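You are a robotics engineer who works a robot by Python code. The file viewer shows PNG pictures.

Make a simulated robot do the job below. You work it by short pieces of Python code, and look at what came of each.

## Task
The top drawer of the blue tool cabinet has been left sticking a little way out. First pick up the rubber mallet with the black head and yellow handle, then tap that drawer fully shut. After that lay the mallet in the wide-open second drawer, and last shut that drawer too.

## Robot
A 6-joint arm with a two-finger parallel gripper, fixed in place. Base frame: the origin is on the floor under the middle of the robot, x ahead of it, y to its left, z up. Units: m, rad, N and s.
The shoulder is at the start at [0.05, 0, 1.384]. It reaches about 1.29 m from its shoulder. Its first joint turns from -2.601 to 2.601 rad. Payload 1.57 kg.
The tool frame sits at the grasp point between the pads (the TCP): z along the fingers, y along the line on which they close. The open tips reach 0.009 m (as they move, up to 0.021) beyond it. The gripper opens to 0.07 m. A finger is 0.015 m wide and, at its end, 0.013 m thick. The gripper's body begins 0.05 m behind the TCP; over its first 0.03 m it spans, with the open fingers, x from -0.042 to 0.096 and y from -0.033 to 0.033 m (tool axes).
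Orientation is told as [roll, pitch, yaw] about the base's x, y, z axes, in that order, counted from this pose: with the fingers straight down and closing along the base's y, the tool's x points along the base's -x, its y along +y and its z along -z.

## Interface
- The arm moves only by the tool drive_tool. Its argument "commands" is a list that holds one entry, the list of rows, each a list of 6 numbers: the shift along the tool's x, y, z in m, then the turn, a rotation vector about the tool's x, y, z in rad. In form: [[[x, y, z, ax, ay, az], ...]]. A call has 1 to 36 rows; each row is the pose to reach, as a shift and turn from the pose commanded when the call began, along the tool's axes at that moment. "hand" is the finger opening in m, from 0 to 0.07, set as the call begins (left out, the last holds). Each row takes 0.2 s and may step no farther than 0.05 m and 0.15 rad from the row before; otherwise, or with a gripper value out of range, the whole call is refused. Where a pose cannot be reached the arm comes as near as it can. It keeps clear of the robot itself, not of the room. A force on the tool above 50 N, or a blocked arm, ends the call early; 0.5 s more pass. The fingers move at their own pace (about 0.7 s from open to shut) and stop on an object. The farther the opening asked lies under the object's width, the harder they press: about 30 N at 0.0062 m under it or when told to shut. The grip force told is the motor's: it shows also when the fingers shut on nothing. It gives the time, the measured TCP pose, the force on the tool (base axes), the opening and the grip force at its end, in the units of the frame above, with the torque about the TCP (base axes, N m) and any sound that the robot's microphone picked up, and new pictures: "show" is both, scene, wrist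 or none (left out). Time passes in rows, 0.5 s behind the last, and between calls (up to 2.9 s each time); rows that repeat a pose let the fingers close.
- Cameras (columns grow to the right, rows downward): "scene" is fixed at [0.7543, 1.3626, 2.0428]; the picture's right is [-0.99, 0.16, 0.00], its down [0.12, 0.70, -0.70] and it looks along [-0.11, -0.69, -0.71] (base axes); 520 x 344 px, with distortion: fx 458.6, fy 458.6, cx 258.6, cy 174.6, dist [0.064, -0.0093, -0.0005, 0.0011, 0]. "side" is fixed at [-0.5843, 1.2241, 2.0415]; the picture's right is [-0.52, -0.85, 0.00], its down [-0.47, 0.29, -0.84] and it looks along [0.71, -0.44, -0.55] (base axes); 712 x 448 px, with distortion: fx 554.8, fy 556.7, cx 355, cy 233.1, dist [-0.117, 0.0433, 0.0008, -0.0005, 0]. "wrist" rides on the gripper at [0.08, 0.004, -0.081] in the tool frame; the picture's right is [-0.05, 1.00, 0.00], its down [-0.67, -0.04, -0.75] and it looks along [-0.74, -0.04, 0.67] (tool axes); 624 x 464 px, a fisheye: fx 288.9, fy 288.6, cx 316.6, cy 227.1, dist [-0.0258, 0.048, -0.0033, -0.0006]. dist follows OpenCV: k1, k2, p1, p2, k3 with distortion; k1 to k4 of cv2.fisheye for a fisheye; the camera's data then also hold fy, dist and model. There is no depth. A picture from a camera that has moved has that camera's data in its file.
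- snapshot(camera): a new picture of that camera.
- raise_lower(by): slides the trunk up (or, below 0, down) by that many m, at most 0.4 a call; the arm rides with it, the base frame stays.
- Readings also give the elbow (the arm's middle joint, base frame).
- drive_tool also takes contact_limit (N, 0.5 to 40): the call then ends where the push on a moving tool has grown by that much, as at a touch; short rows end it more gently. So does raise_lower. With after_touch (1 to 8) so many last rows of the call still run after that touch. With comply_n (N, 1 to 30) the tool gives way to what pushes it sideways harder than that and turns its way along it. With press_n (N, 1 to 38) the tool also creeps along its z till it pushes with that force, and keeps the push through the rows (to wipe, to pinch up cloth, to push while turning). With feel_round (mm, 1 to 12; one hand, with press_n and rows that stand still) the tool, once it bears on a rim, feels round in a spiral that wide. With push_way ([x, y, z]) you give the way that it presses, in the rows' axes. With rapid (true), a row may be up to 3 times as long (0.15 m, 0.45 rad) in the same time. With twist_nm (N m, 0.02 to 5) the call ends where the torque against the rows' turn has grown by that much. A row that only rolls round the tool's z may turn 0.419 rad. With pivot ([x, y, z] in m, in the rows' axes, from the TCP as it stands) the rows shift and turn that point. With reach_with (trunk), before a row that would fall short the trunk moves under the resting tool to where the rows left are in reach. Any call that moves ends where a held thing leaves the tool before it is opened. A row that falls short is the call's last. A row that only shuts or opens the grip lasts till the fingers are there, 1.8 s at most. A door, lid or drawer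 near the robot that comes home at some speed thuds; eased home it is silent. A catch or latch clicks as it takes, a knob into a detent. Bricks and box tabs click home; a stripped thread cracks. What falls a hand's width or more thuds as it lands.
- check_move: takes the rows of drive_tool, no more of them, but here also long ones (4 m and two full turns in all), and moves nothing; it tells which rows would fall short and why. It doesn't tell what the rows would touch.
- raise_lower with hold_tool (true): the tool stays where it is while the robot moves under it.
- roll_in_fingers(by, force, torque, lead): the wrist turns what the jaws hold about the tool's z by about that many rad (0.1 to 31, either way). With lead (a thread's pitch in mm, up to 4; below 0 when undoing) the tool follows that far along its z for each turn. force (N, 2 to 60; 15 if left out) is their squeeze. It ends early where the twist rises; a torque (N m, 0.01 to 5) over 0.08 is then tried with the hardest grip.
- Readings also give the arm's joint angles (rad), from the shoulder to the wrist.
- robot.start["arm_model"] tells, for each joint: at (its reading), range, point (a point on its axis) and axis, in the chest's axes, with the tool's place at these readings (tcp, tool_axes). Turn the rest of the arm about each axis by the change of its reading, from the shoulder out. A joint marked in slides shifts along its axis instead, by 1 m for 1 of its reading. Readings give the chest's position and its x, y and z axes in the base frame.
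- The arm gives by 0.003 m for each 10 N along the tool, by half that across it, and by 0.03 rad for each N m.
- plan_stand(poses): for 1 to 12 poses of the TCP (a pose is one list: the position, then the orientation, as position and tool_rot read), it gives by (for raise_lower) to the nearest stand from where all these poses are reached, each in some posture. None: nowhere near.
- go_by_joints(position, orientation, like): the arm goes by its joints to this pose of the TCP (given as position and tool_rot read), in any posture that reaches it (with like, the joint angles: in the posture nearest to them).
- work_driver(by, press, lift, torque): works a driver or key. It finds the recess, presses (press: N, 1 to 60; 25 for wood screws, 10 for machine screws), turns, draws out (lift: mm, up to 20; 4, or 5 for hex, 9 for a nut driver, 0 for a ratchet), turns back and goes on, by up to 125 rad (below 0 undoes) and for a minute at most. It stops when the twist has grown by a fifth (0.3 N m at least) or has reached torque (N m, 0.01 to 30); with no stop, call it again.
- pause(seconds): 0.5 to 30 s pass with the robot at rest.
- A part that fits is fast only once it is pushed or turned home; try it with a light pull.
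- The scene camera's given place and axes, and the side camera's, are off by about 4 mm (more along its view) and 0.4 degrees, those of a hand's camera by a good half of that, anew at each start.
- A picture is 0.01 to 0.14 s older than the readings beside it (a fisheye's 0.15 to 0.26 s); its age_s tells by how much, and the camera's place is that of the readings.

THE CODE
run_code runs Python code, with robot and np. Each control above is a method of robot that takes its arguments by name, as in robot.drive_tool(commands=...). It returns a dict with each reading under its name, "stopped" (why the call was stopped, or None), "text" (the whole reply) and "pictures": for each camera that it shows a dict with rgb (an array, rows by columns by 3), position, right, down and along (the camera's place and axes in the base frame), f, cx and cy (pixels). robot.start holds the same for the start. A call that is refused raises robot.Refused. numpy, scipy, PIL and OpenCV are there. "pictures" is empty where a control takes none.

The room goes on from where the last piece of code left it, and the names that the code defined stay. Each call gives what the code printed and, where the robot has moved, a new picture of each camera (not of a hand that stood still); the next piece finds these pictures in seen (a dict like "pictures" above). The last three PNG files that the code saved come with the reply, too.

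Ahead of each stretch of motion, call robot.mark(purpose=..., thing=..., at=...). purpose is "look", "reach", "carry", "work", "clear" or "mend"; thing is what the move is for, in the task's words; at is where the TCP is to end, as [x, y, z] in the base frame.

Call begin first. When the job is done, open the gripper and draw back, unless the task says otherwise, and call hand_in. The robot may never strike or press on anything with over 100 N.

Request:
begin()

```text
The code runs in /workdir/runs/start0.
clock: 0.0
position: [0.1214, 0.5625, 1.1978]
tool_rot: [0.001, 0.001, -0.001]
wrist_force: [0.4, -0.6, -0.2]
ft_torque: [0.05, 0.02, -0.01]
width: 0.0697
grasp_force: 0.0
joint angles: [-1.443, 0.0, 0.044, 0.044, 0.0, -1.571, 1.443]
elbow: [0.1083, 0.4631, 1.3826]
trunk travel left (down, up): [-0.879, 0.091]
chest position: [-0.0011, 0.0007, 1.3846]
chest axes: [[1.0, 0.0, 0.0002], [0.0, 1.0, -0.0001], [-0.0002, 0.0001, 1.0]]
at 0 s; pictures: scene, wrist, side
```

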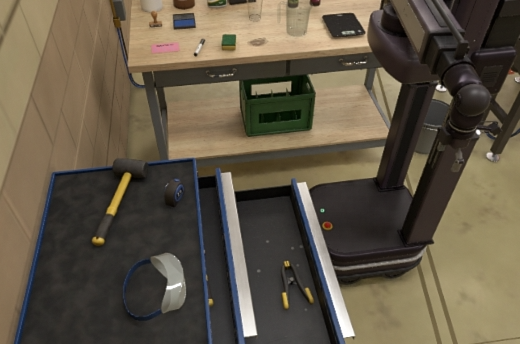

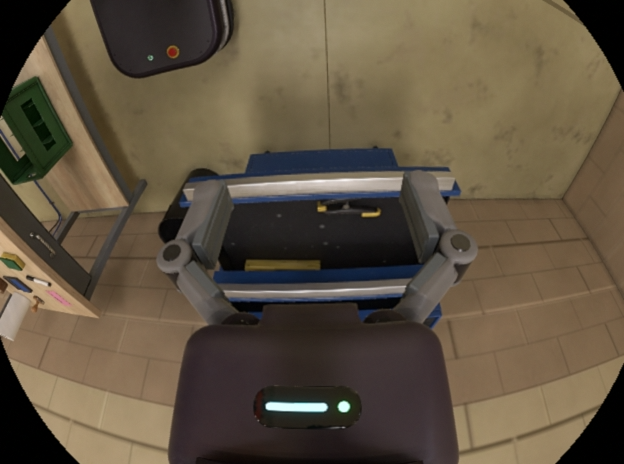

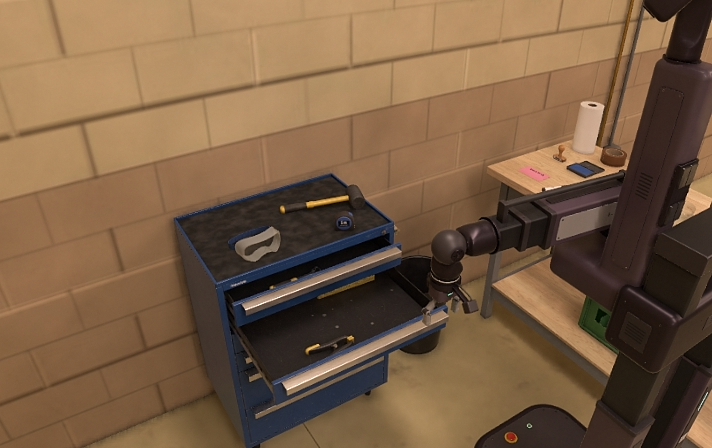

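```python
import pprint, cv2
from PIL import Image
s=robot.start
for k,v in s.items():
    if k!='pictures': print(k, v)
for n,p in s['pictures'].items():
    print(n,{k:(v if k!='rgb' else v.shape) for k,v in p.items()})
P0=s['pictures']
def crop(p,box,sc,name):
    im=Image.fromarray(np.asarray(p['rgb']).astype('uint8')).crop(box)
    im=im.resize((im.width*sc,im.height*sc),Image.BICUBIC); im.save(name)
crop(P0['scene'],(0,140,380,344),4,'a.png')
crop(P0['side'],(160,160,480,448),4,'b.png')
```

```text
stopped None
text clock: 0.0
position: [0.1214, 0.5625, 1.1978]
tool_rot: [0.001, 0.001, -0.001]
wrist_force: [0.4, -0.6, -0.2]
ft_torque: [0.05, 0.02, -0.01]
width: 0.0697
grasp_force: 0.0
joint angles: [-1.443, 0.0, 0.044, 0.044, 0.0, -1.571, 1.443]
elbow: [0.1083, 0.4631, 1.3826]
trunk travel left (down, up): [-0.879, 0.091]
chest position: [-0.0011, 0.0007, 1.3846]
chest axes: [[1.0, 0.0, 0.0002], [0.0, 1.0, -0.0001], [-0.0002, 0.0001, 1.0]]
clock 0.0
position [0.1214, 0.5625, 1.1978]
tool_rot [0.001, 0.001, -0.001]
wrist_force [0.4, -0.6, -0.2]
ft_torque [0.05, 0.02, -0.01]
width 0.0697
grasp_force 0.0
joint angles [-1.443, 0.0, 0.044, 0.044, 0.0, -1.571, 1.443]
elbow [0.1083, 0.4631, 1.3826]
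trunk travel left (down, up) [-0.879, 0.091]
chest position [-0.0011, 0.0007, 1.3846]
chest axes [[1.0, 0.0, 0.0002], [0.0, 1.0, -0.0001], [-0.0002, 0.0001, 1.0]]
arm_model {'at': [-1.44426, 0.00017, 0.04328, 0.04328, 0.0, -1.5708, 1.44409], 'range': [[-2.56563, 2.56563], [0.0, 0.0], [0.0, 0.31416], [0.0, 0.31416], [-2.86234, 2.86234], [-2.00713, 2.00713], [-3.00197, 3.00197]], 'point': [[0.0503, -0.0001, -0.1099], [0.0503, -0.0001, 0.0001], [0.1012, 0.4, 0.0002], [0.1092, 0.4629, 0.0002], [0.1092, 0.4629, 0.0002], [0.1219, 0.5621, 0.0002], [0.1218, 0.5621, -0.0648]], 'axis': [[-0.0002, 0.0001, -1.0], [0.0, 0.0, 0.0], [0.1263, 0.992, 0.0001], [0.1263, 0.992, 0.0001], [0.1263, 0.992, 0.0001], [0.992, -0.1263, -0.0001], [-0.0001, 0.0, -1.0]], 'slides': [False, False, True, True, False, False, False], 'tcp': [0.1218, 0.5621, -0.1859], 'tool_axes': [[-1.0, 0.0, 0.0001], [0.0, 1.0, 0.0], [-0.0001, 0.0, -1.0]]}
scene {'position': array([0.7543, 1.3626, 2.0428]), 'right': array([-0.9867,  0.1624,  0.    ]), 'down': array([ 0.1155,  0.7013, -0.7034]), 'along': array([-0.1143, -0.6941, -0.7108]), 'f': 458.6, 'cx': 258.6, 'cy': 174.6, 'fy': 458.6, 'dist': array([ 0.064 , -0.0093, -0.0005,  0.0011,  0.    ]), 'model': 'radial', 'age_s': 0.125, 'rgb': (344, 520, 3)}
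wrist {'position': array([0.0423, 0.5655, 1.2775]), 'right': array([5.250e-02, 9.986e-01, 6.000e-04]), 'down': array([ 0.6657, -0.0354,  0.7454]), 'along': array([ 0.7443, -0.0387, -0.6666]), 'f': 288.9, 'cx': 316.6, 'cy': 227.1, 'fy': 288.6, 'dist': array([-0.0258,  0.048 , -0.0033, -0.0006]), 'model': 'fisheye', 'age_s': 0.169, 'rgb': (464, 624, 3)}
side {'position': array([-0.5843,  1.2241,  2.0415]), 'right': array([-0.5247, -0.8513,  0.    ]), 'down': array([-0.468 ,  0.2885, -0.8353]), 'along': array([ 0.7111, -0.4383, -0.5498]), 'f': 554.8, 'cx': 355.0, 'cy': 233.1, 'fy': 556.7, 'dist': array([-0.117 ,  0.0433,  0.0008, -0.0005,  0.    ]), 'model': 'radial', 'age_s': 0.132, 'rgb': (448, 712, 3)}
at 0 s; pictures: a.png, b.png
```

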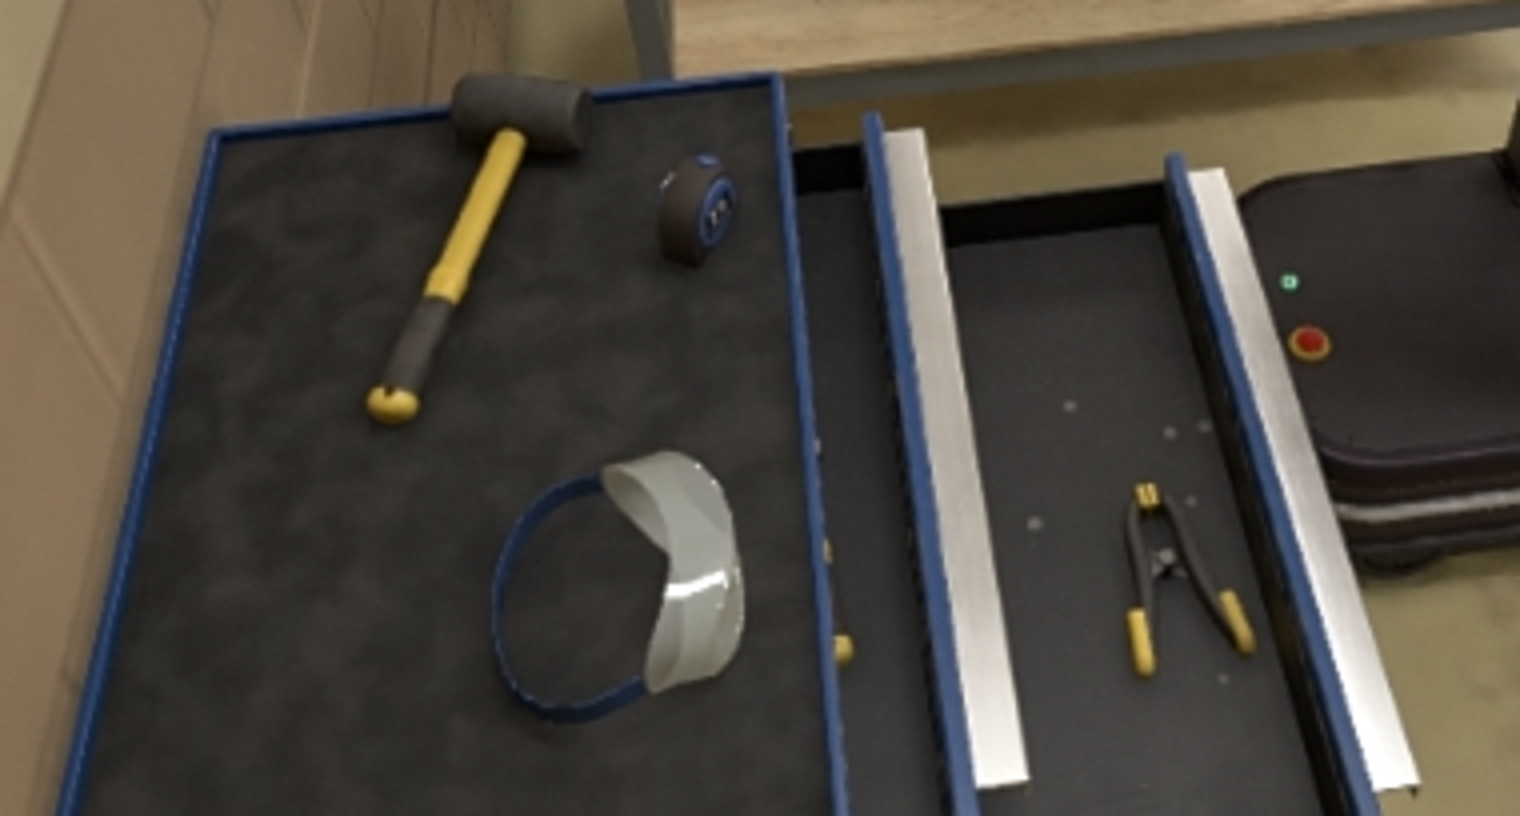

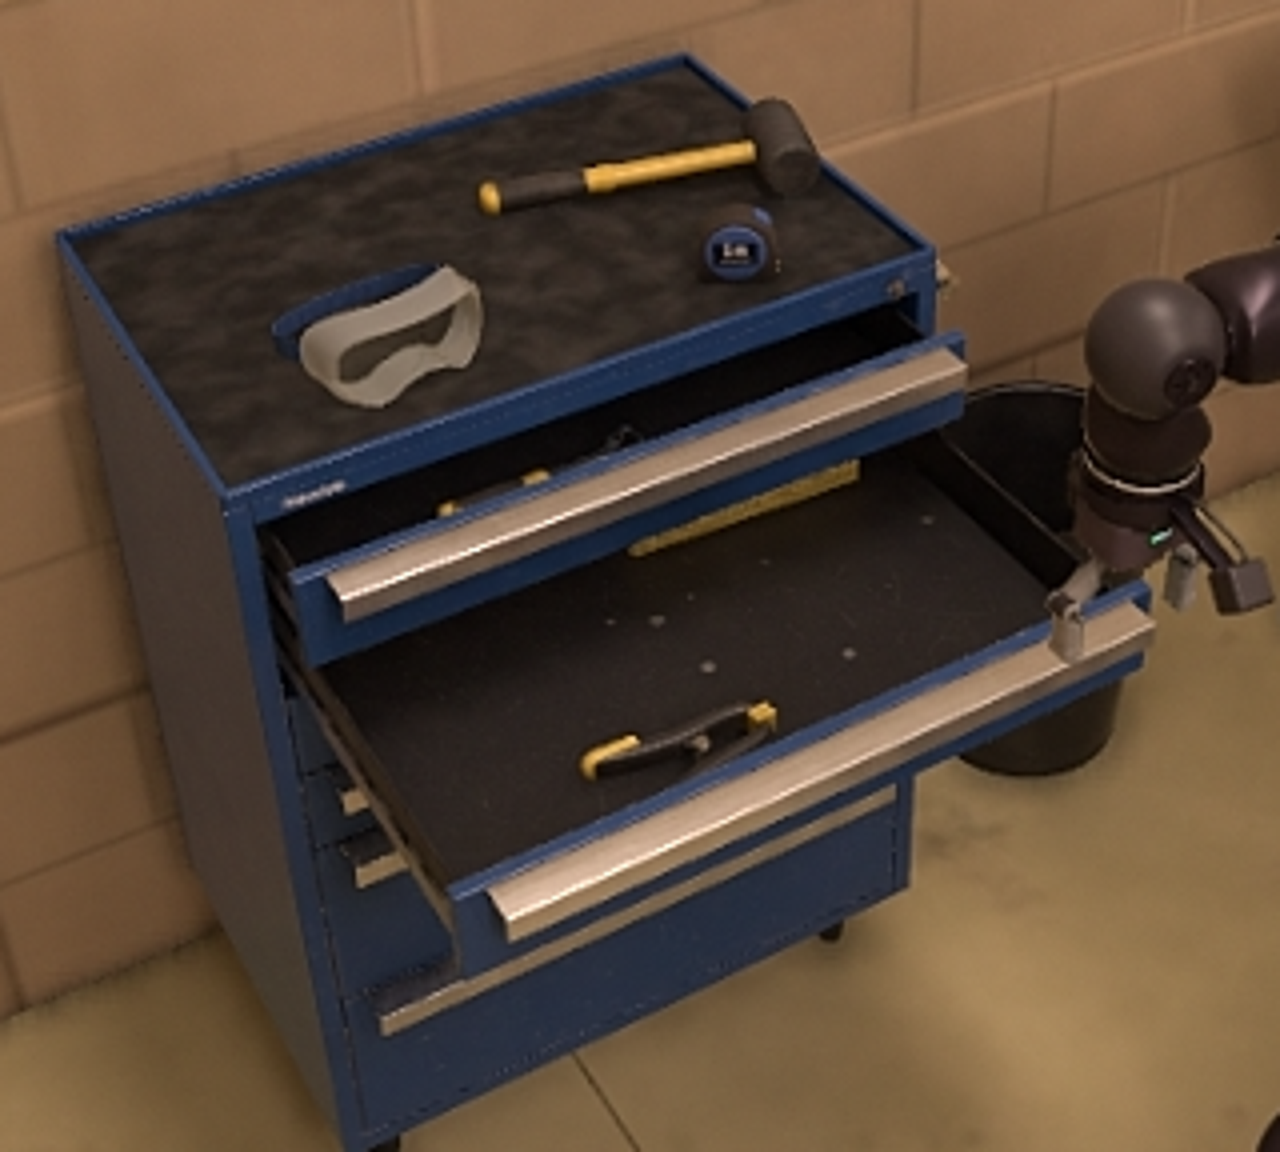

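```python
from scipy.spatial.transform import Rotation as Rot
np.set_printoptions(precision=4,suppress=True,linewidth=150)
def Kd(p): return np.array([[p['f'],0,p['cx']],[0,p['fy'],p['cy']],[0,0,1.]]),np.array(p['dist'],float)
def Rc(p): return np.array([p['right'],p['down'],p['along']],float)
def ray(p,uv):
    K,d=Kd(p); a=np.array(uv,float).reshape(1,1,2)
    n=(cv2.fisheye.undistortPoints(a,K,d) if p['model']=='fisheye' else cv2.undistortPoints(a,K,d)).ravel()
    v=Rc(p).T@np.array([n[0],n[1],1.]); return np.array(p['position'],float),v/np.linalg.norm(v)
def proj(p,X):
    K,d=Kd(p); X=np.atleast_2d(np.array(X,float)); c=(X-np.array(p['position']))@Rc(p).T
    if p['model']=='fisheye':
        r=np.hypot(c[:,0],c[:,1]); th=np.arctan2(r,c[:,2]); td=th*(1+d[0]*th**2+d[1]*th**4+d[2]*th**6+d[3]*th**8)
        return np.c_[K[0,0]*td*c[:,0]/r+K[0,2],K[1,1]*td*c[:,1]/r+K[1,2]]
    return cv2.projectPoints(c.reshape(-1,1,3),np.zeros(3),np.zeros(3),K,d)[0].reshape(-1,2)
def tri(*obs):
    A=np.zeros((3,3));b=np.zeros(3);rs=[]
    for p,uv in obs:
        o,v=ray(p,uv);M=np.eye(3)-np.outer(v,v);A+=M;b+=M@o;rs.append((o,M))
    X=np.linalg.solve(A,b);return X,[round(float(np.linalg.norm(M@(X-o))),4) for o,M in rs]
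def onz(p,uv,z):
    o,v=ray(p,uv);return o+v*(z-o[2])/v[2]
def onx(p,uv,x):
    o,v=ray(p,uv);return o+v*(x-o[0])/v[0]
def A_(u,v): return ((u+.5)/4-.5,140+(v+.5)/4-.5)
def B_(u,v): return (160+(u+.5)/4-.5,160+(v+.5)/4-.5)
pts={'top back right':((214,131),(686,56)),'top front right':((777,75),(933,247)),
'butt':((392,405),(489,197)),'grip/yellow':((443,297),(589,181)),'neck':((511,135),(755,152)),
'head ctr':((522,113),(783,146)),'d1 front top R':((872,115),(958,334)),'d1 handle R outer':((922,129),(966,366)),'d1 handle L outer':((1028,779),(343,598)),
'd1 handle L inner':((976,785),(328,574)),
'd2 front top R':((1174,155),(1146,582)),'d2 handle R outer':((1223,170),(1152,622)),'d2 handle L outer':((1419,783),(507,917)),'d2 handle L inner':((1378,789),(488,890)),
'clamp tip':((1147,493),(763,713)),'spot':((1035,523),(657,620)),'spot2':((1169,433),(850,654)),'tape':((700,208),(738,243))}
for k,(a,b) in pts.items():
    print(k,*tri((P0['scene'],A_(*a)),(P0['side'],B_(*b))))
crop(P0['wrist'],(150,130,480,340),4,'c.png')
crop(P0['scene'],(80,145,200,260),8,'a.png')
crop(P0['side'],(265,165,410,260),8,'b.png')
```

```text
top back right [1.2369 0.2147 0.9775] [0.0072, 0.0072]
top front right [0.7862 0.217  0.9793] [0.003, 0.003]
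butt [1.0745 0.5193 0.9817] [0.0051, 0.0051]
grip/yellow [1.0441 0.4294 0.9869] [0.0056, 0.0056]
neck [0.9991 0.2739 0.9942] [0.0063, 0.0063]
head ctr [0.9914 0.2483 0.9952] [0.0046, 0.0046]
d1 front top R [0.7104 0.2396 0.939 ] [0.0052, 0.0052]
d1 handle R outer [0.67   0.2599 0.9359] [0.0048, 0.0048]
d1 handle L outer [0.6726 0.8382 0.9307] [0.0024, 0.0024]
d1 handle L inner [0.7054 0.8368 0.9302] [0.0027, 0.0027]
d2 front top R [0.4412 0.2372 0.8458] [0.0029, 0.0029]
d2 handle R outer [0.4016 0.2628 0.8449] [0.0036, 0.0036]
d2 handle L outer [0.4035 0.8384 0.8378] [0.002, 0.002]
d2 handle L inner [0.4324 0.8389 0.8383] [0.0024, 0.0024]
clamp tip [0.5292 0.5519 0.7876] [0.0041, 0.0041]
spot [0.6274 0.5931 0.8314] [0.0041, 0.0041]
spot2 [0.5059 0.4999 0.8249] [0.0152, 0.0152]
tape [0.8533 0.3811 1.0017] [0.0032, 0.0032]
at 0 s; pictures: c.png, a.png, b.png
```

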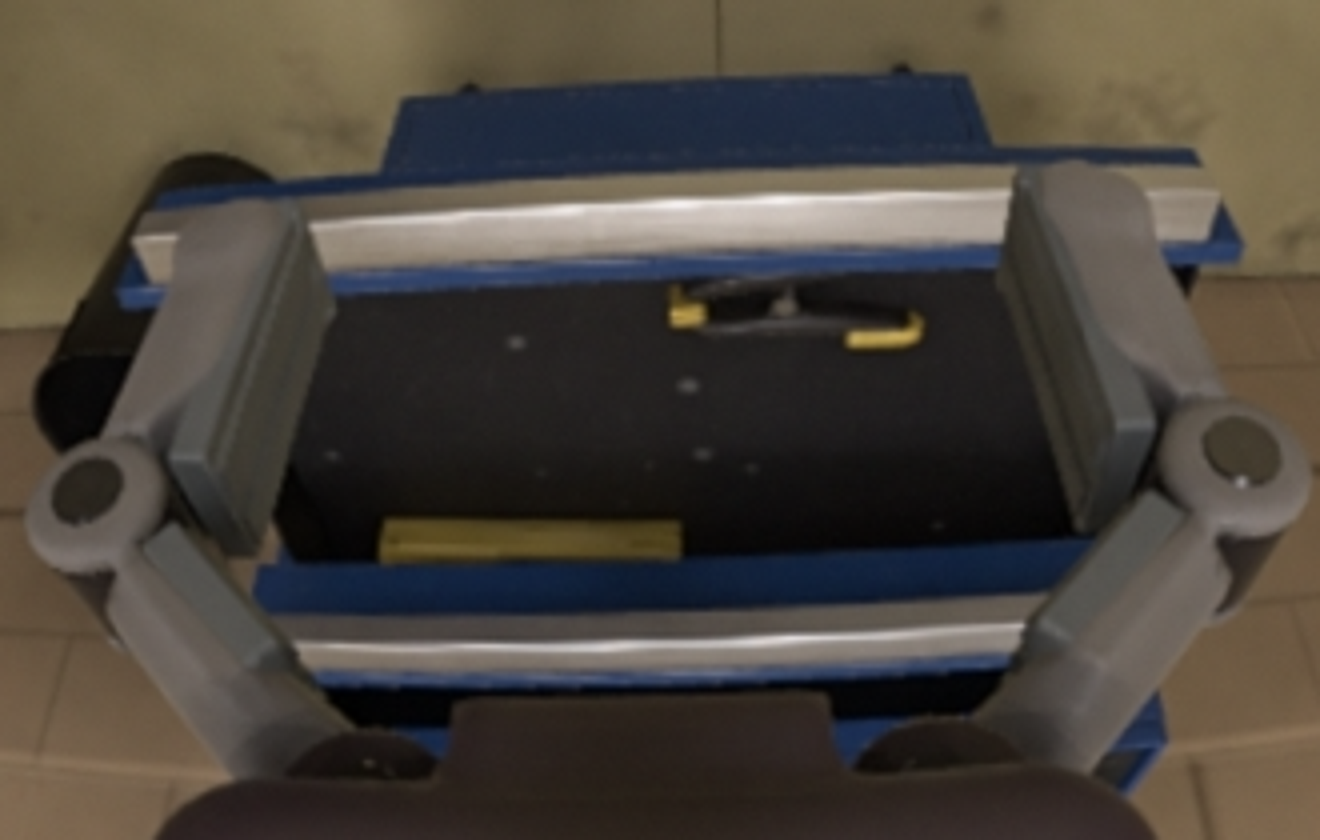

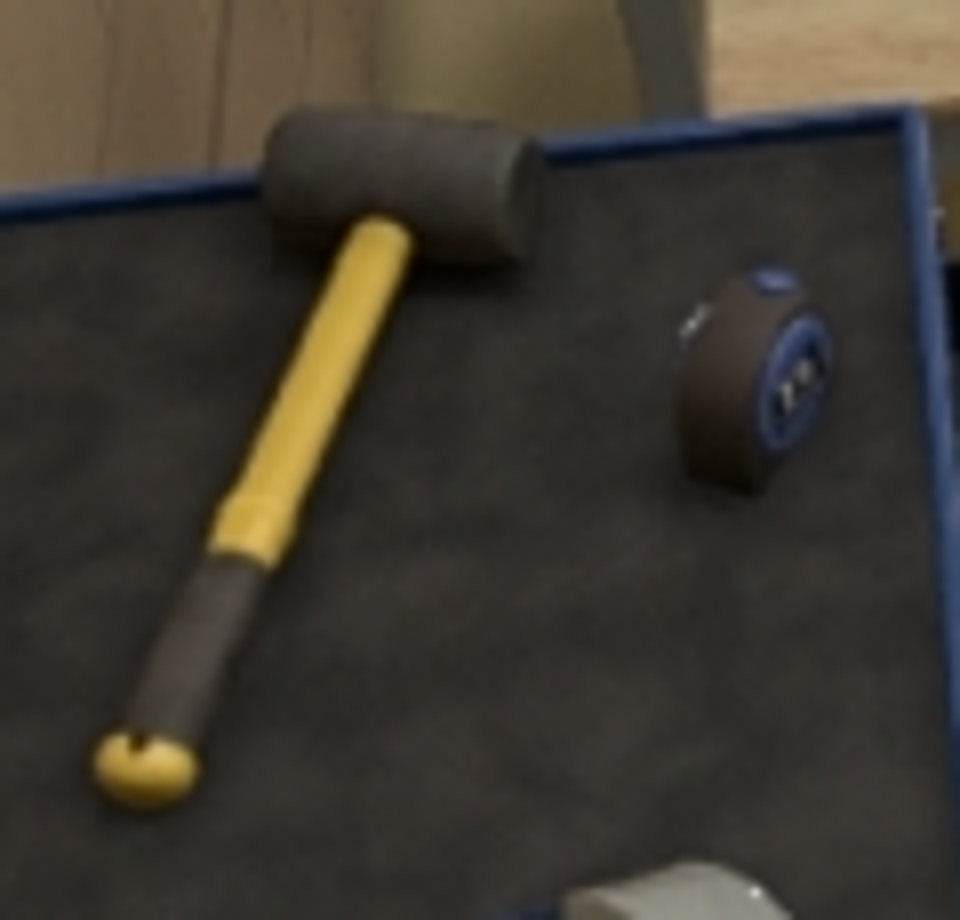

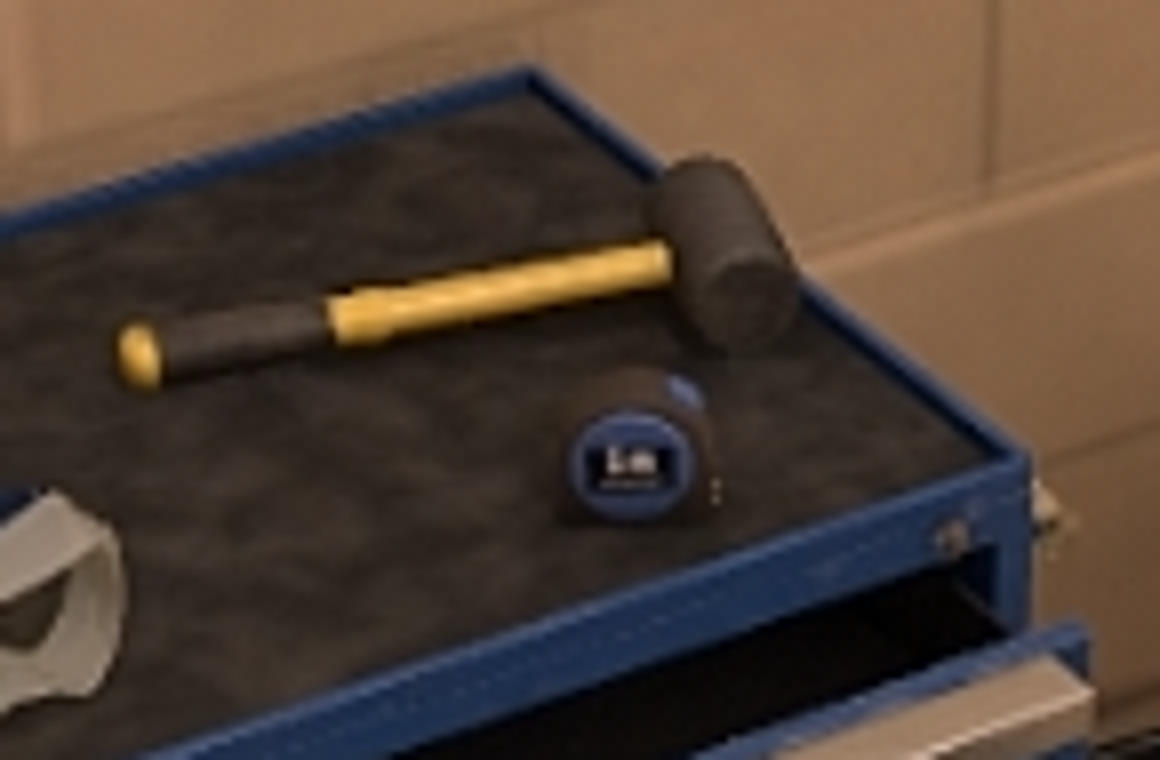

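```python
R0=np.diag([-1.,1,-1])
def Rrpy(r): return Rot.from_euler('xyz',r).as_matrix()@R0
cur={'p':np.array(s['position']),'R':Rrpy([0,0,0])}
def mkrows(poses,p0=None,Rm=None):
    p0=cur['p'] if p0 is None else p0; Rm=cur['R'] if Rm is None else Rm
    return [[*map(float,Rm.T@(np.array(p)-p0)),*map(float,Rot.from_matrix(Rm.T@R).as_rotvec())] for p,R in poses]
Rg=Rrpy([0,0,np.radians(-107)])
for poses in ([([0.6,0.45,1.198],Rrpy([0,0,-.9])),([1.008,0.305,1.198],Rg)],[([0.6,0.45,1.17],Rrpy([0,0,-.9])),([1.008,0.305,1.10],Rg),([1.008,0.305,0.99],Rg)]):
    r=robot.check_move(commands=[mkrows(poses)]); print(r['text'])
print(robot.plan_stand(poses=[[1.008,0.305,0.99,0,0,-1.867]])['text'])
print(robot.plan_stand(poses=[[1.008,0.305,0.99,0,0,-1.867],[1.008,0.305,1.08,0,0,-1.867]])['text'])
print(robot.plan_stand(poses=[[0.62,0.45,0.80,0,0,-1.57]])['text'])
```

```text
would fall short: row 2 (row 2: the arm can't take that pose from this posture; short by 0.263 m and 0.593 rad; another posture of the arm reaches the last pose; with reach_with the robot looks for a place from which the rows are in reach)
would fall short: row 1, 2, 3 (row 1: the arm can't take that pose from this posture; short by 0.443 m and 0.803 rad; no clear posture reaches the last pose from here; with reach_with the robot looks for a place from which the rows are in reach)
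by: None
by: None
by: None
at 0 s; pictures: scene, wrist, side
```

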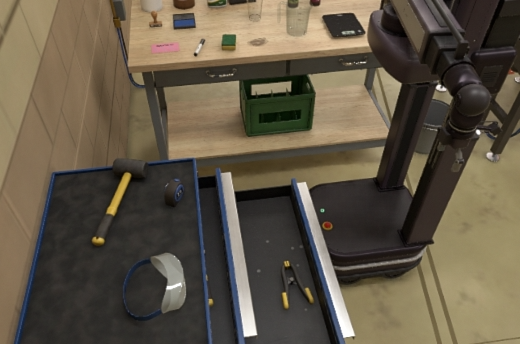

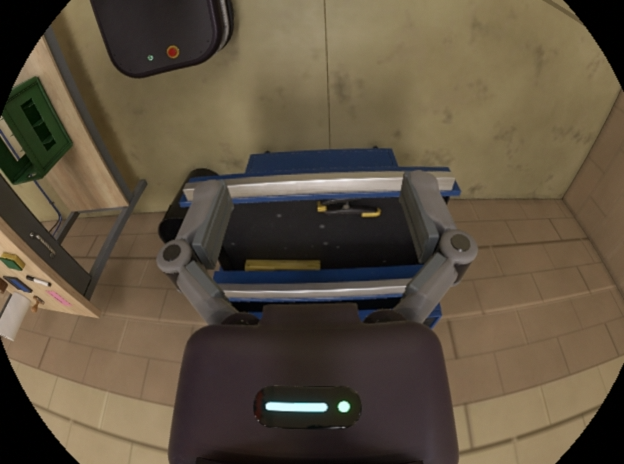

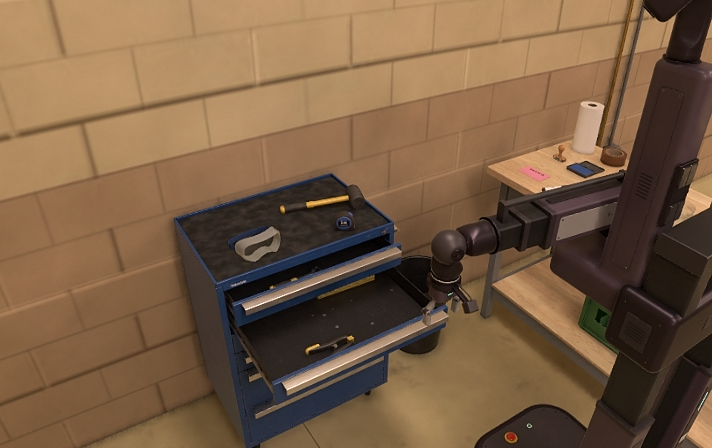

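```python
def Y(d): return Rrpy([0,0,np.radians(d)])
def chk(poses,lab=''):
    try: r=robot.check_move(commands=[mkrows(poses)]); print(lab,'->',r['text'])
    except robot.Refused as e: print(lab,'REF',e)
p=cur['p']
for dz in (-0.005,-0.02,-0.04,-0.06,-0.1,-0.2,0.03,0.06): chk([(p+[0,0,dz],Y(0))],f'dz {dz}')
chk([([0.6,0.45,1.198],Y(0))],'a')
chk([([0.6,0.45,1.198],Y(-50))],'b')
chk([([0.8,0.38,1.198],Y(-80))],'c')
chk([([1.008,0.305,1.198],Y(-50))],'d')
chk([([1.008,0.305,1.198],Y(-107))],'e')
chk([([1.008,0.305,1.198],Y(73))],'f')
for z in (1.198,1.1,1.05,1.0,0.99,0.98,0.9):
    print(z,robot.plan_stand(poses=[[1.008,0.305,z,0,0,-1.867]])['text'],robot.plan_stand(poses=[[0.6,0.45,z,0,0,0]])['text'])
```

```text
dz -0.005 -> would fall short: row 1 (row 1: the arm can't take that pose from this posture; short by 0.005 m and 0.0 rad; no clear posture reaches the last pose from here; with reach_with the robot looks for a place from which the rows are in reach)
dz -0.02 -> would fall short: row 1 (row 1: the arm can't take that pose from this posture; short by 0.02 m and 0.0 rad; no clear posture reaches the last pose from here; with reach_with the robot looks for a place from which the rows are in reach)
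dz -0.04 -> would fall short: row 1 (row 1: the arm can't take that pose from this posture; short by 0.039 m and 0.0 rad; no clear posture reaches the last pose from here; with reach_with the robot looks for a place from which the rows are in reach)
dz -0.06 -> would fall short: row 1 (row 1: the arm can't take that pose from this posture; short by 0.059 m and 0.0 rad; no clear posture reaches the last pose from here; with reach_with the robot looks for a place from which the rows are in reach)
dz -0.1 -> would fall short: row 1 (row 1: the arm can't take that pose from this posture; short by 0.099 m and 0.0 rad; the last pose is in reach with the trunk moved by -0.1 m; with reach_with the robot looks for a place from which the rows are in reach)
dz -0.2 -> would fall short: row 1 (row 1: the arm can't take that pose from this posture; short by 0.199 m and 0.0 rad; the last pose is in reach with the trunk moved by -0.2 m; with reach_with the robot looks for a place from which the rows are in reach)
dz 0.03 -> would fall short: row 1 (row 1: the arm can't take that pose from this posture; short by 0.031 m and 0.0 rad; no clear posture reaches the last pose from here; with reach_with the robot looks for a place from which the rows are in reach)
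dz 0.06 -> would fall short: row 1 (row 1: the arm can't take that pose from this posture; short by 0.061 m and 0.0 rad; no clear posture reaches the last pose from here; with reach_with the robot looks for a place from which the rows are in reach)
a -> every row is in reach
b -> every row is in reach
c -> would fall short: row 1 (row 1: the arm can't take that pose from this posture; short by 0.069 m and 0.14 rad; another posture of the arm reaches the last pose; with reach_with the robot looks for a place from which the rows are in reach)
d -> would fall short: row 1 (row 1: the arm can't take that pose from this posture; short by 0.266 m and 0.244 rad; another posture of the arm reaches the last pose; with reach_with the robot looks for a place from which the rows are in reach)
e -> would fall short: row 1 (row 1: the arm can't take that pose from this posture; short by 0.266 m and 0.541 rad; another posture of the arm reaches the last pose; with reach_with the robot looks for a place from which the rows are in reach)
f -> would fall short: row 1 (row 1: the arm can't take that pose from this posture; short by 0.266 m and 0.367 rad; another posture of the arm reaches the last pose; with reach_with the robot looks for a place from which the rows are in reach)
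1.198 by: 0.0 by: 0.0
1.1 by: None by: None
1.05 by: None by: None
1.0 by: None by: None
0.99 by: None by: None
0.98 by: None by: None
0.9 by: None by: None
at 0 s; pictures: scene, wrist, side
```

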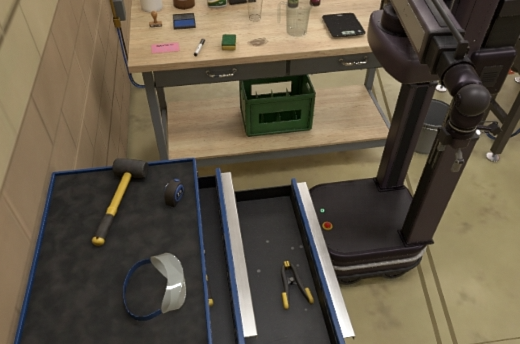

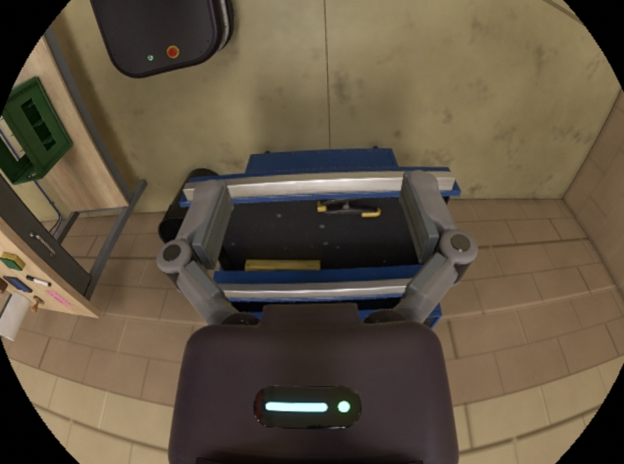

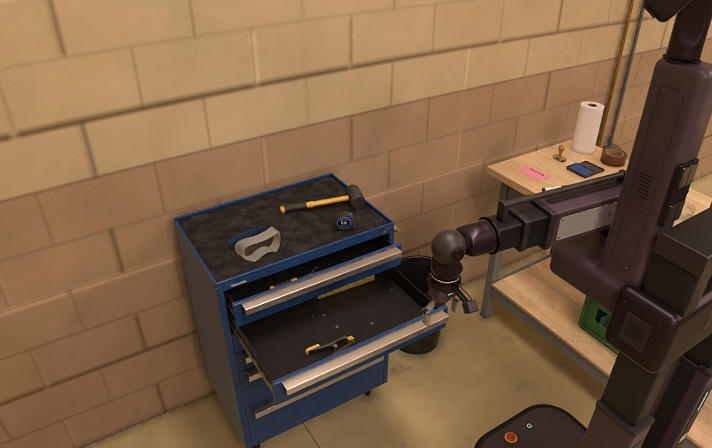

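```python
def line(p0,y0,p1,y1,n): return [(np.array(p0)+(np.array(p1)-p0)*t,Y(y0+(y1-y0)*t)) for t in np.linspace(0,1,n+1)[1:]]
z=p[2]
chk(line(p,0,[1.008,0.305,z],-107,24),'24 rows')
chk(line(p,0,[1.008,0.305,z],-107,36),'36 rows')
chk(line(p,0,[1.008,0.305,z],0,24),'24 rows no yaw')
chk(line(p,0,[0.17,0.95,z],0,12),'radial')
chk(line(p,0,[0.17,0.95,z],0,1),'radial 1')
```

```text
24 rows -> would fall short: row 16, 17, 18, 19, 21 (row 16: the arm can't take that pose from this posture; short by 0.03 m and 0.052 rad; another posture of the arm reaches the last pose; with reach_with the robot looks for a place from which the rows are in reach)
36 rows -> would fall short: row 16, 25, 26 (row 16: the arm can't take that pose from this posture; short by 0.009 m and 0.017 rad; another posture of the arm reaches the last pose; with reach_with the robot looks for a place from which the rows are in reach)
24 rows no yaw -> would fall short: row 16, 17, 18, 19, 21 (row 16: the arm can't take that pose from this posture; short by 0.03 m and 0.0 rad; another posture of the arm reaches the last pose; with reach_with the robot looks for a place from which the rows are in reach)
radial -> every row is in reach
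radial 1 -> every row is in reach
at 0 s; pictures: scene, wrist, side
```

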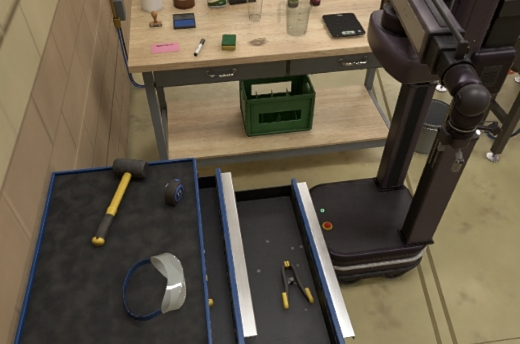

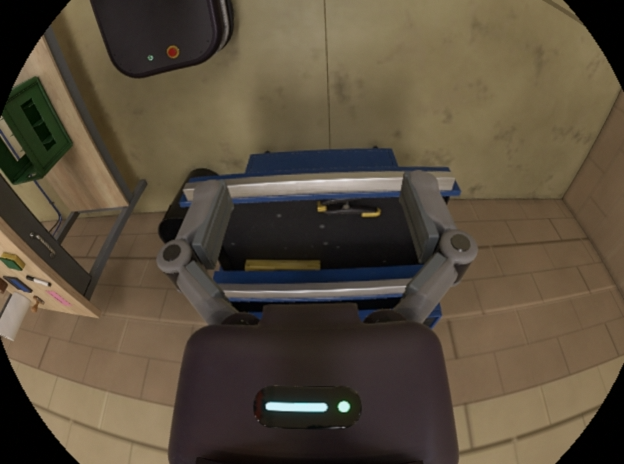

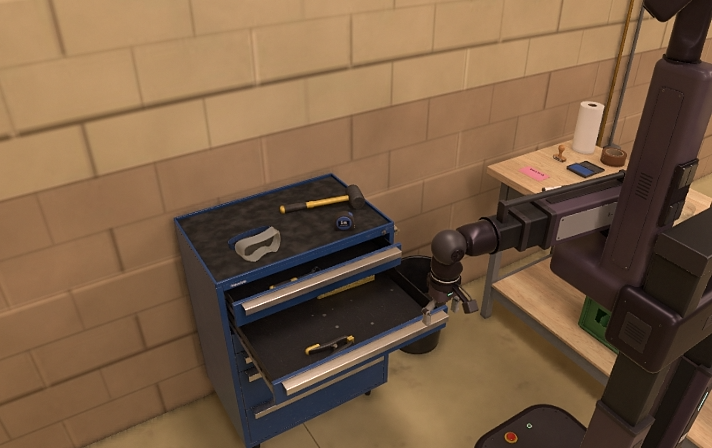

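```python
def chk(poses,lab=''):
    try: r=robot.check_move(commands=[mkrows(poses)]); print(lab,'->',r['text'][:150])
    except robot.Refused as e: print(lab,'REF',e)
for dz in (-0.002,-0.001,-0.0006,-0.0003,0,0.0005,0.001):
    chk(line(p+[0,0,dz],0,[1.008,0.305,z+dz],-107,24),f'dz {dz}')
for dz in (-0.002,-0.001,0.001,0.002):
    chk(line(p,0,[1.008,0.305,z+dz],-107,24),f'slope {dz}')
sh=np.array([0.05,0])
def polar(p0,y0,p1,y1,n):
    a=np.array(p0[:2])-sh;b=np.array(p1[:2])-sh
    r0,r1=np.linalg.norm(a),np.linalg.norm(b);t0,t1=np.arctan2(a[1],a[0]),np.arctan2(b[1],b[0])
    return [(np.r_[sh+(r0+(r1-r0)*t)*np.array([np.cos(t0+(t1-t0)*t),np.sin(t0+(t1-t0)*t)]),p0[2]],Y(y0+(y1-y0)*t)) for t in np.linspace(0,1,n+1)[1:]]
chk(polar(p,0,[1.008,0.305,z],-107,28),'polar')
```

```text
dz -0.002 -> would fall short: row 5, 6, 7, 9 (row 5: the arm can't take that pose from this posture; short by 0.031 m and 0.052 rad; no clear posture reaches the 
dz -0.001 -> would fall short: row 16 (row 16: the arm can't take that pose from this posture; short by 0.01 m and 0.017 rad; another posture of the arm reaches th
dz -0.0006 -> would fall short: row 16, 17, 18 (row 16: the arm can't take that pose from this posture; short by 0.02 m and 0.035 rad; another posture of the arm re
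dz -0.0003 -> would fall short: row 16, 17, 18, 19, 21 (row 16: the arm can't take that pose from this posture; short by 0.03 m and 0.052 rad; another posture of th
dz 0 -> would fall short: row 16, 17, 18, 19, 21 (row 16: the arm can't take that pose from this posture; short by 0.03 m and 0.052 rad; another posture of th
dz 0.0005 -> would fall short: row 14, 15, 16, 17, 18, 19, 21, 24 (row 14: the arm can't take that pose from this posture; short by 0.018 m and 0.035 rad; another 
dz 0.001 -> would fall short: row 14, 15, 16, 17, 18, 19, 21, 22, 23, 24 (row 14: the arm can't take that pose from this posture; short by 0.027 m and 0.052 rad; 
slope -0.002 -> every row is in reach
slope -0.001 -> would fall short: row 16 (row 16: the arm can't take that pose from this posture; short by 0.02 m and 0.035 rad; another posture of the arm reaches th
slope 0.001 -> would fall short: row 14, 15, 16, 17, 18, 19, 21, 22, 23, 24 (row 14: the arm can't take that pose from this posture; short by 0.018 m and 0.035 rad; 
slope 0.002 -> would fall short: row 14, 15, 16, 17, 18, 19, 20, 21, 22, 23, 24 (row 14: the arm can't take that pose from this posture; short by 0.027 m and 0.052 r
polar -> would fall short: row 16, 17, 18, 19, 21, 25, 26, 27 (row 16: the arm can't take that pose from this posture; short by 0.026 m and 0.052 rad; another
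at 0 s; pictures: scene, wrist, side
```

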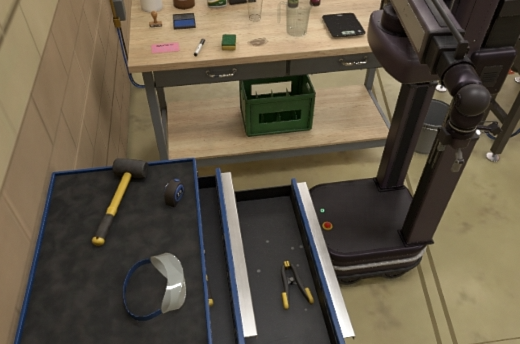

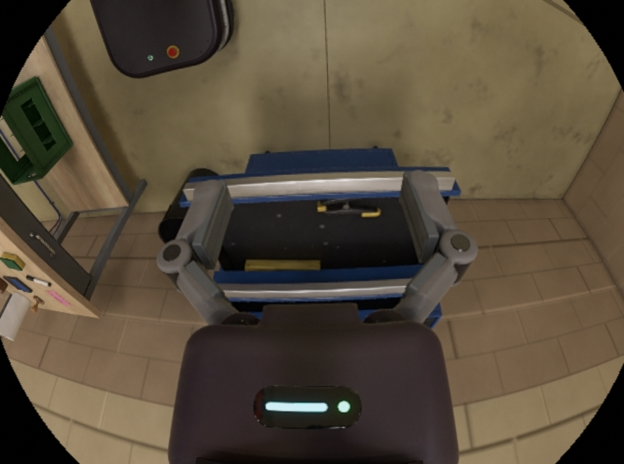

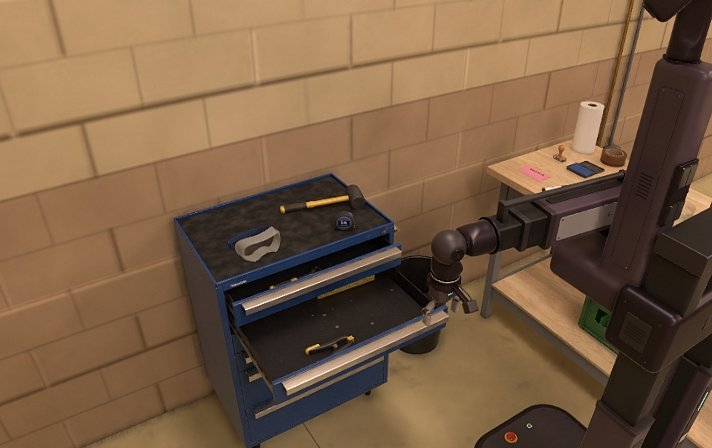

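```python
def ease(n,acc=2):
    v=np.minimum(np.minimum(np.arange(1,n+1),np.arange(n,0,-1)),acc+1).astype(float)
    return np.cumsum(v)/v.sum()
def path(p1,y1,n,acc=2):
    p0=cur['p'];y0=cur['yaw']
    return [(p0+(np.array([p1[0],p1[1],p0[2]])-p0)*t,y0+(y1-y0)*t) for t in ease(n,acc)]
cur['yaw']=0.
def rows_for(pl,slope=0.):
    d=np.array([np.linalg.norm(q[:2]-cur['p'][:2]) for q,_ in pl]); dm=max(d.max(),1e-6)
    return mkrows([(q+[0,0,slope*di/dm],Y(y)) for (q,y),di in zip(pl,d)],cur['p'],Y(cur['yaw']))
def best(pl,slopes=(0,-0.0005,0.0005,-0.001,0.001,-0.0015,0.0015,-0.002,0.002,-0.0025,0.0025,-0.003,0.003)):
    ok=[sl for sl in slopes if robot.check_move(commands=[rows_for(pl,sl)])['text'].startswith('every')]
    print('slopes ok',sorted(ok))
    return float(np.median(ok)) if ok else None
def show(r):
    print({k:r.get(k) for k in ('stopped','clock','position','tool_rot','wrist_force','ft_torque','width','grasp_force','joint angles','chest position')})
    for l in r['text'].split('\n'):
        if 'sound' in l or 'heard' in l or 'short' in l: print(l)
pl=path([1.006,0.298],-107,24)
sl=best(pl); print(sl)
rw=np.array(rows_for(pl,sl)); print(np.linalg.norm(np.diff(np.r_[np.zeros((1,6)),rw],axis=0)[:,:3],axis=1).max())
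robot.mark(purpose='reach',thing='rubber mallet',at=[1.006,0.298,0.99])
r=robot.drive_tool(commands=[rw.tolist()],hand=0.06); print(r['text'])
cur['p']=pl[-1][0].copy();cur['yaw']=pl[-1][1]
```

```text
slopes ok [-0.003, -0.0025]
-0.00275
0.04196823307943673
clock: 1.5
position: [0.2747, 0.5171, 1.1977]
tool_rot: [0.002, -0.002, -0.317]
wrist_force: [0.2, 0.1, -1.3]
ft_torque: [0.03, -0.01, -0.02]
width: 0.0594
grasp_force: 0.1
joint angles: [-1.161, 0.0, 0.042, 0.042, 0.0, -1.569, 1.477]
elbow: [0.235, 0.4251, 1.3854]
out of reach, approached as far as the arm can: row 5 (row 5: the arm can't take that pose from this posture; short by 0.011 m and 0.017 rad)
joints allow a turn about the tool's z of: [1.396, -4.363]
trunk travel left (down, up): [-0.879, 0.091]
chest position: [-0.0015, 0.0008, 1.3846]
chest axes: [[1.0, 0.0, 0.0005], [0.0, 1.0, -0.0002], [-0.0005, 0.0002, 1.0]]
at 2 s; pictures: scene, wrist, side
```

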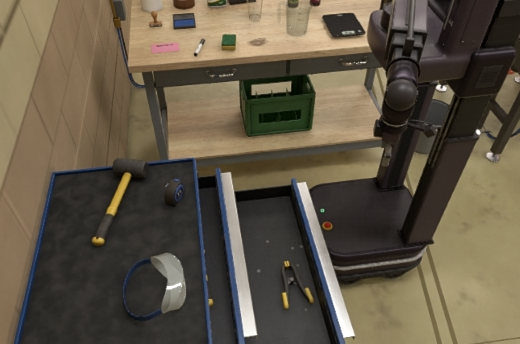

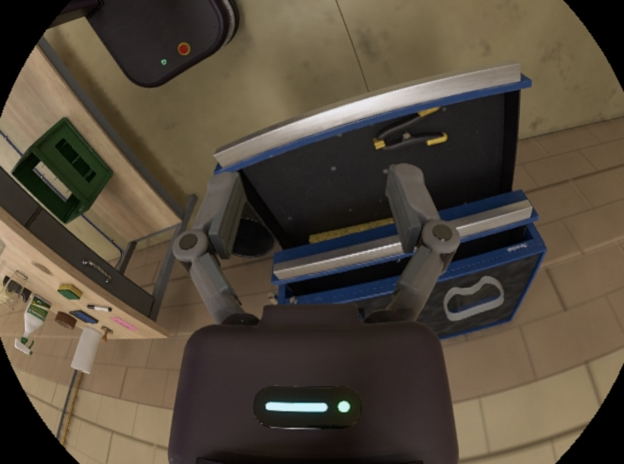

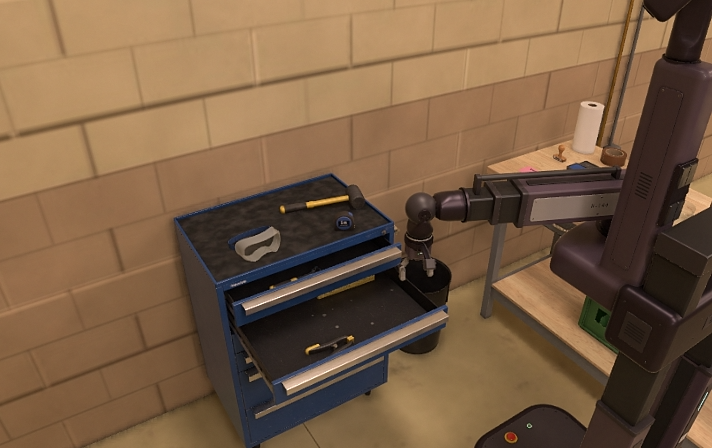

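```python
W1=seen['wrist']; S1=seen
def ok(rows): return robot.check_move(commands=[rows])['text'].startswith('every')
cur['p']=np.array(r['position']);cur['yaw']=np.degrees(r['tool_rot'][2])
print(r['position'],r['tool_rot'])
for d in ([0,0],[0.02,0],[0.1,0],[0.3,-0.1],[0.73,-0.22],[0,0.2],[0,0.4]):
    res=''
    dzs=np.arange(-0.006,0.00601,0.0005)
    for dz in dzs:
        v=Y(cur['yaw']).T@np.array([d[0],d[1],dz])
        res+='#' if ok([[*map(float,v),0,0,0]]) else '.'
    print(d,res[:12],res[12],res[13:])
```

```text
[0.2747, 0.5171, 1.1977] [0.002, -0.002, -0.317]
[0, 0] .....####### # ####........
[0.02, 0] .....####### # ##..........
[0.1, 0] .....####### # ............
[0.3, -0.1] ......###### # #...........
[0.73, -0.22] ####........ . ............
[0, 0.2] ....######## # ............
[0, 0.4] ......###### # #...........
at 2 s; pictures: scene, wrist, side
```

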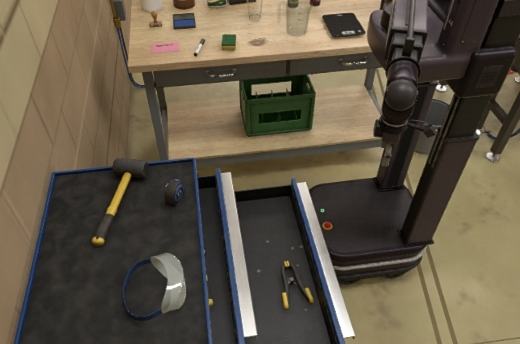

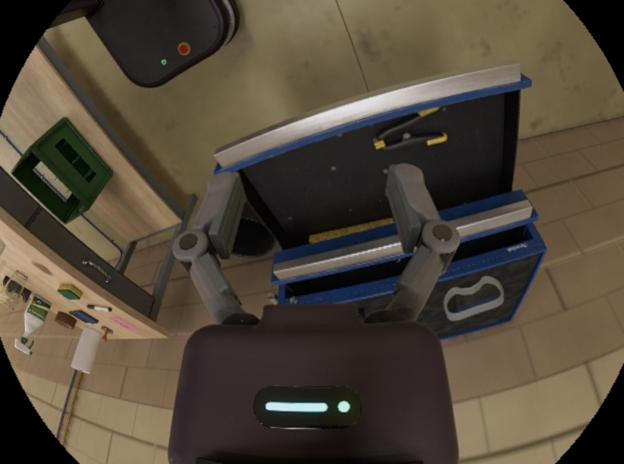

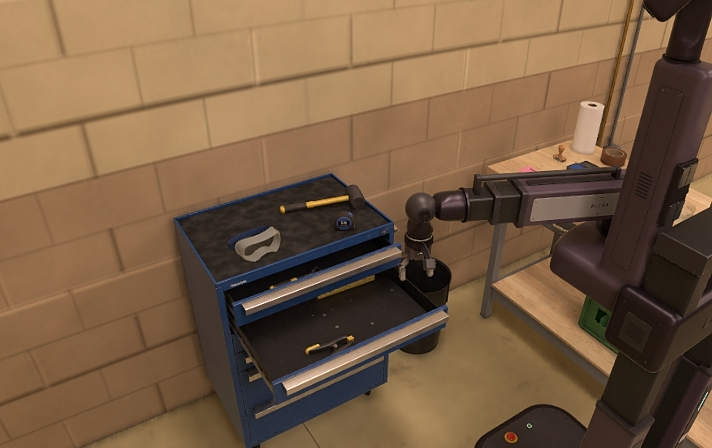

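```python
def likeq(p,yaw):
    d=np.array(p[:2])-[0.049,0.0007];q1=-np.arctan2(d[1],d[0]);s_=(np.linalg.norm(d)-0.4805)/2
    return [float(q1),0.,float(s_),float(s_),0.,-1.5708,float(-np.radians(yaw)-q1)]
tgt=[1.006,0.298,1.198]
print(likeq(tgt,-107))
robot.mark(purpose='reach',thing='rubber mallet',at=[1.006,0.298,0.99])
r=robot.go_by_joints(position=tgt,orientation=[0,0,float(np.radians(-107))],like=likeq(tgt,-107)); print(r['text'])
```

```text
[-0.30120614863750345, 0.0, 0.26080795323495265, 0.26080795323495265, 0.0, -1.5708, 2.168708448271436]
clock: 6.0
position: [1.0054, 0.2982, 1.1971]
tool_rot: [-0.005, 0.004, -1.865]
wrist_force: [0.5, 0.8, -0.4]
ft_torque: [-0.01, 0.03, 0.02]
width: 0.0594
grasp_force: 0.0
joint angles: [-0.3, 0.0, 0.262, 0.262, 0.005, -1.573, 2.164]
elbow: [0.913, 0.2687, 1.384]
trunk travel left (down, up): [-0.879, 0.091]
chest position: [-0.0007, 0.0007, 1.3846]
chest axes: [[1.0, 0.0, -0.0001], [0.0, 1.0, -0.0001], [0.0001, 0.0001, 1.0]]
at 6 s; pictures: scene, wrist, side
```

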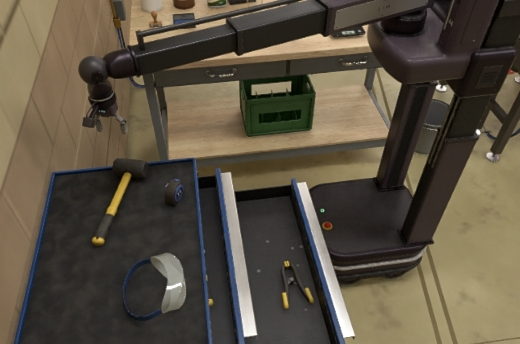

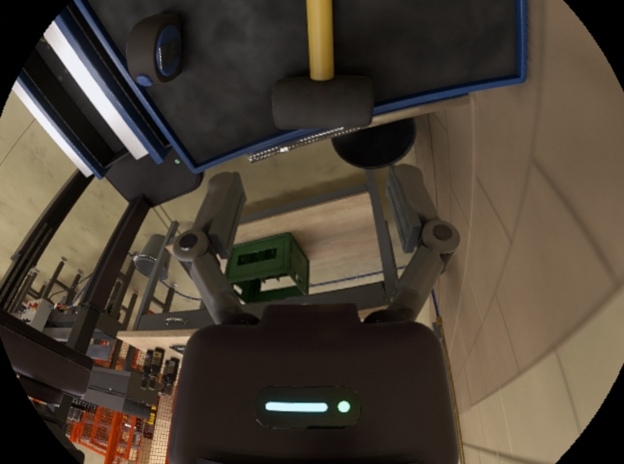

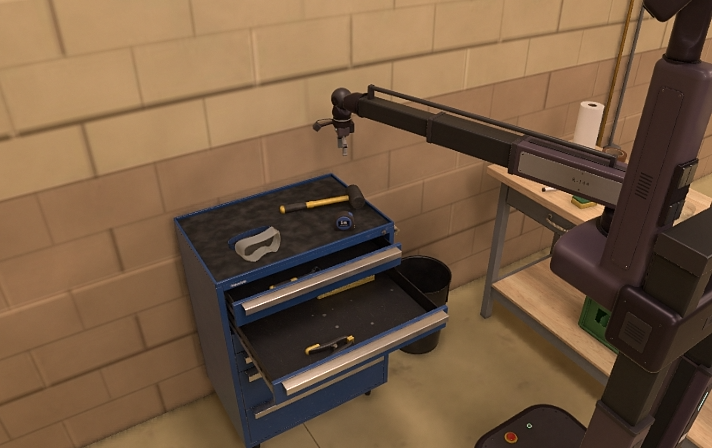

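```python
S2=seen; W2=seen['wrist']; r2=r
print({k:v for k,v in W2.items() if k!='rgb'})
def bright(p,box,sc,name,g=0.6):
    a=(255*(np.asarray(p['rgb'])/255.)**g).astype('uint8')
    im=Image.fromarray(a).crop(box); im=im.resize((im.width*sc,im.height*sc),Image.BICUBIC); im.save(name)
bright(W2,(0,0,300,200),5,'a.png')
bright(W2,(250,0,550,170),5,'b.png')
bright(W1,(200,50,560,350),4,'c.png')
```

```text
{'position': array([1.0347, 0.3716, 1.2786]), 'right': array([ 0.9401, -0.3409, -0.0051]), 'down': array([-0.2247, -0.6307,  0.7427]), 'along': array([-0.2564, -0.6971, -0.6696]), 'f': 288.9, 'cx': 316.6, 'cy': 227.1, 'fy': 288.6, 'dist': array([-0.0258,  0.048 , -0.0033, -0.0006]), 'model': 'fisheye', 'age_s': 0.184}
at 6 s; pictures: a.png, b.png, c.png
```

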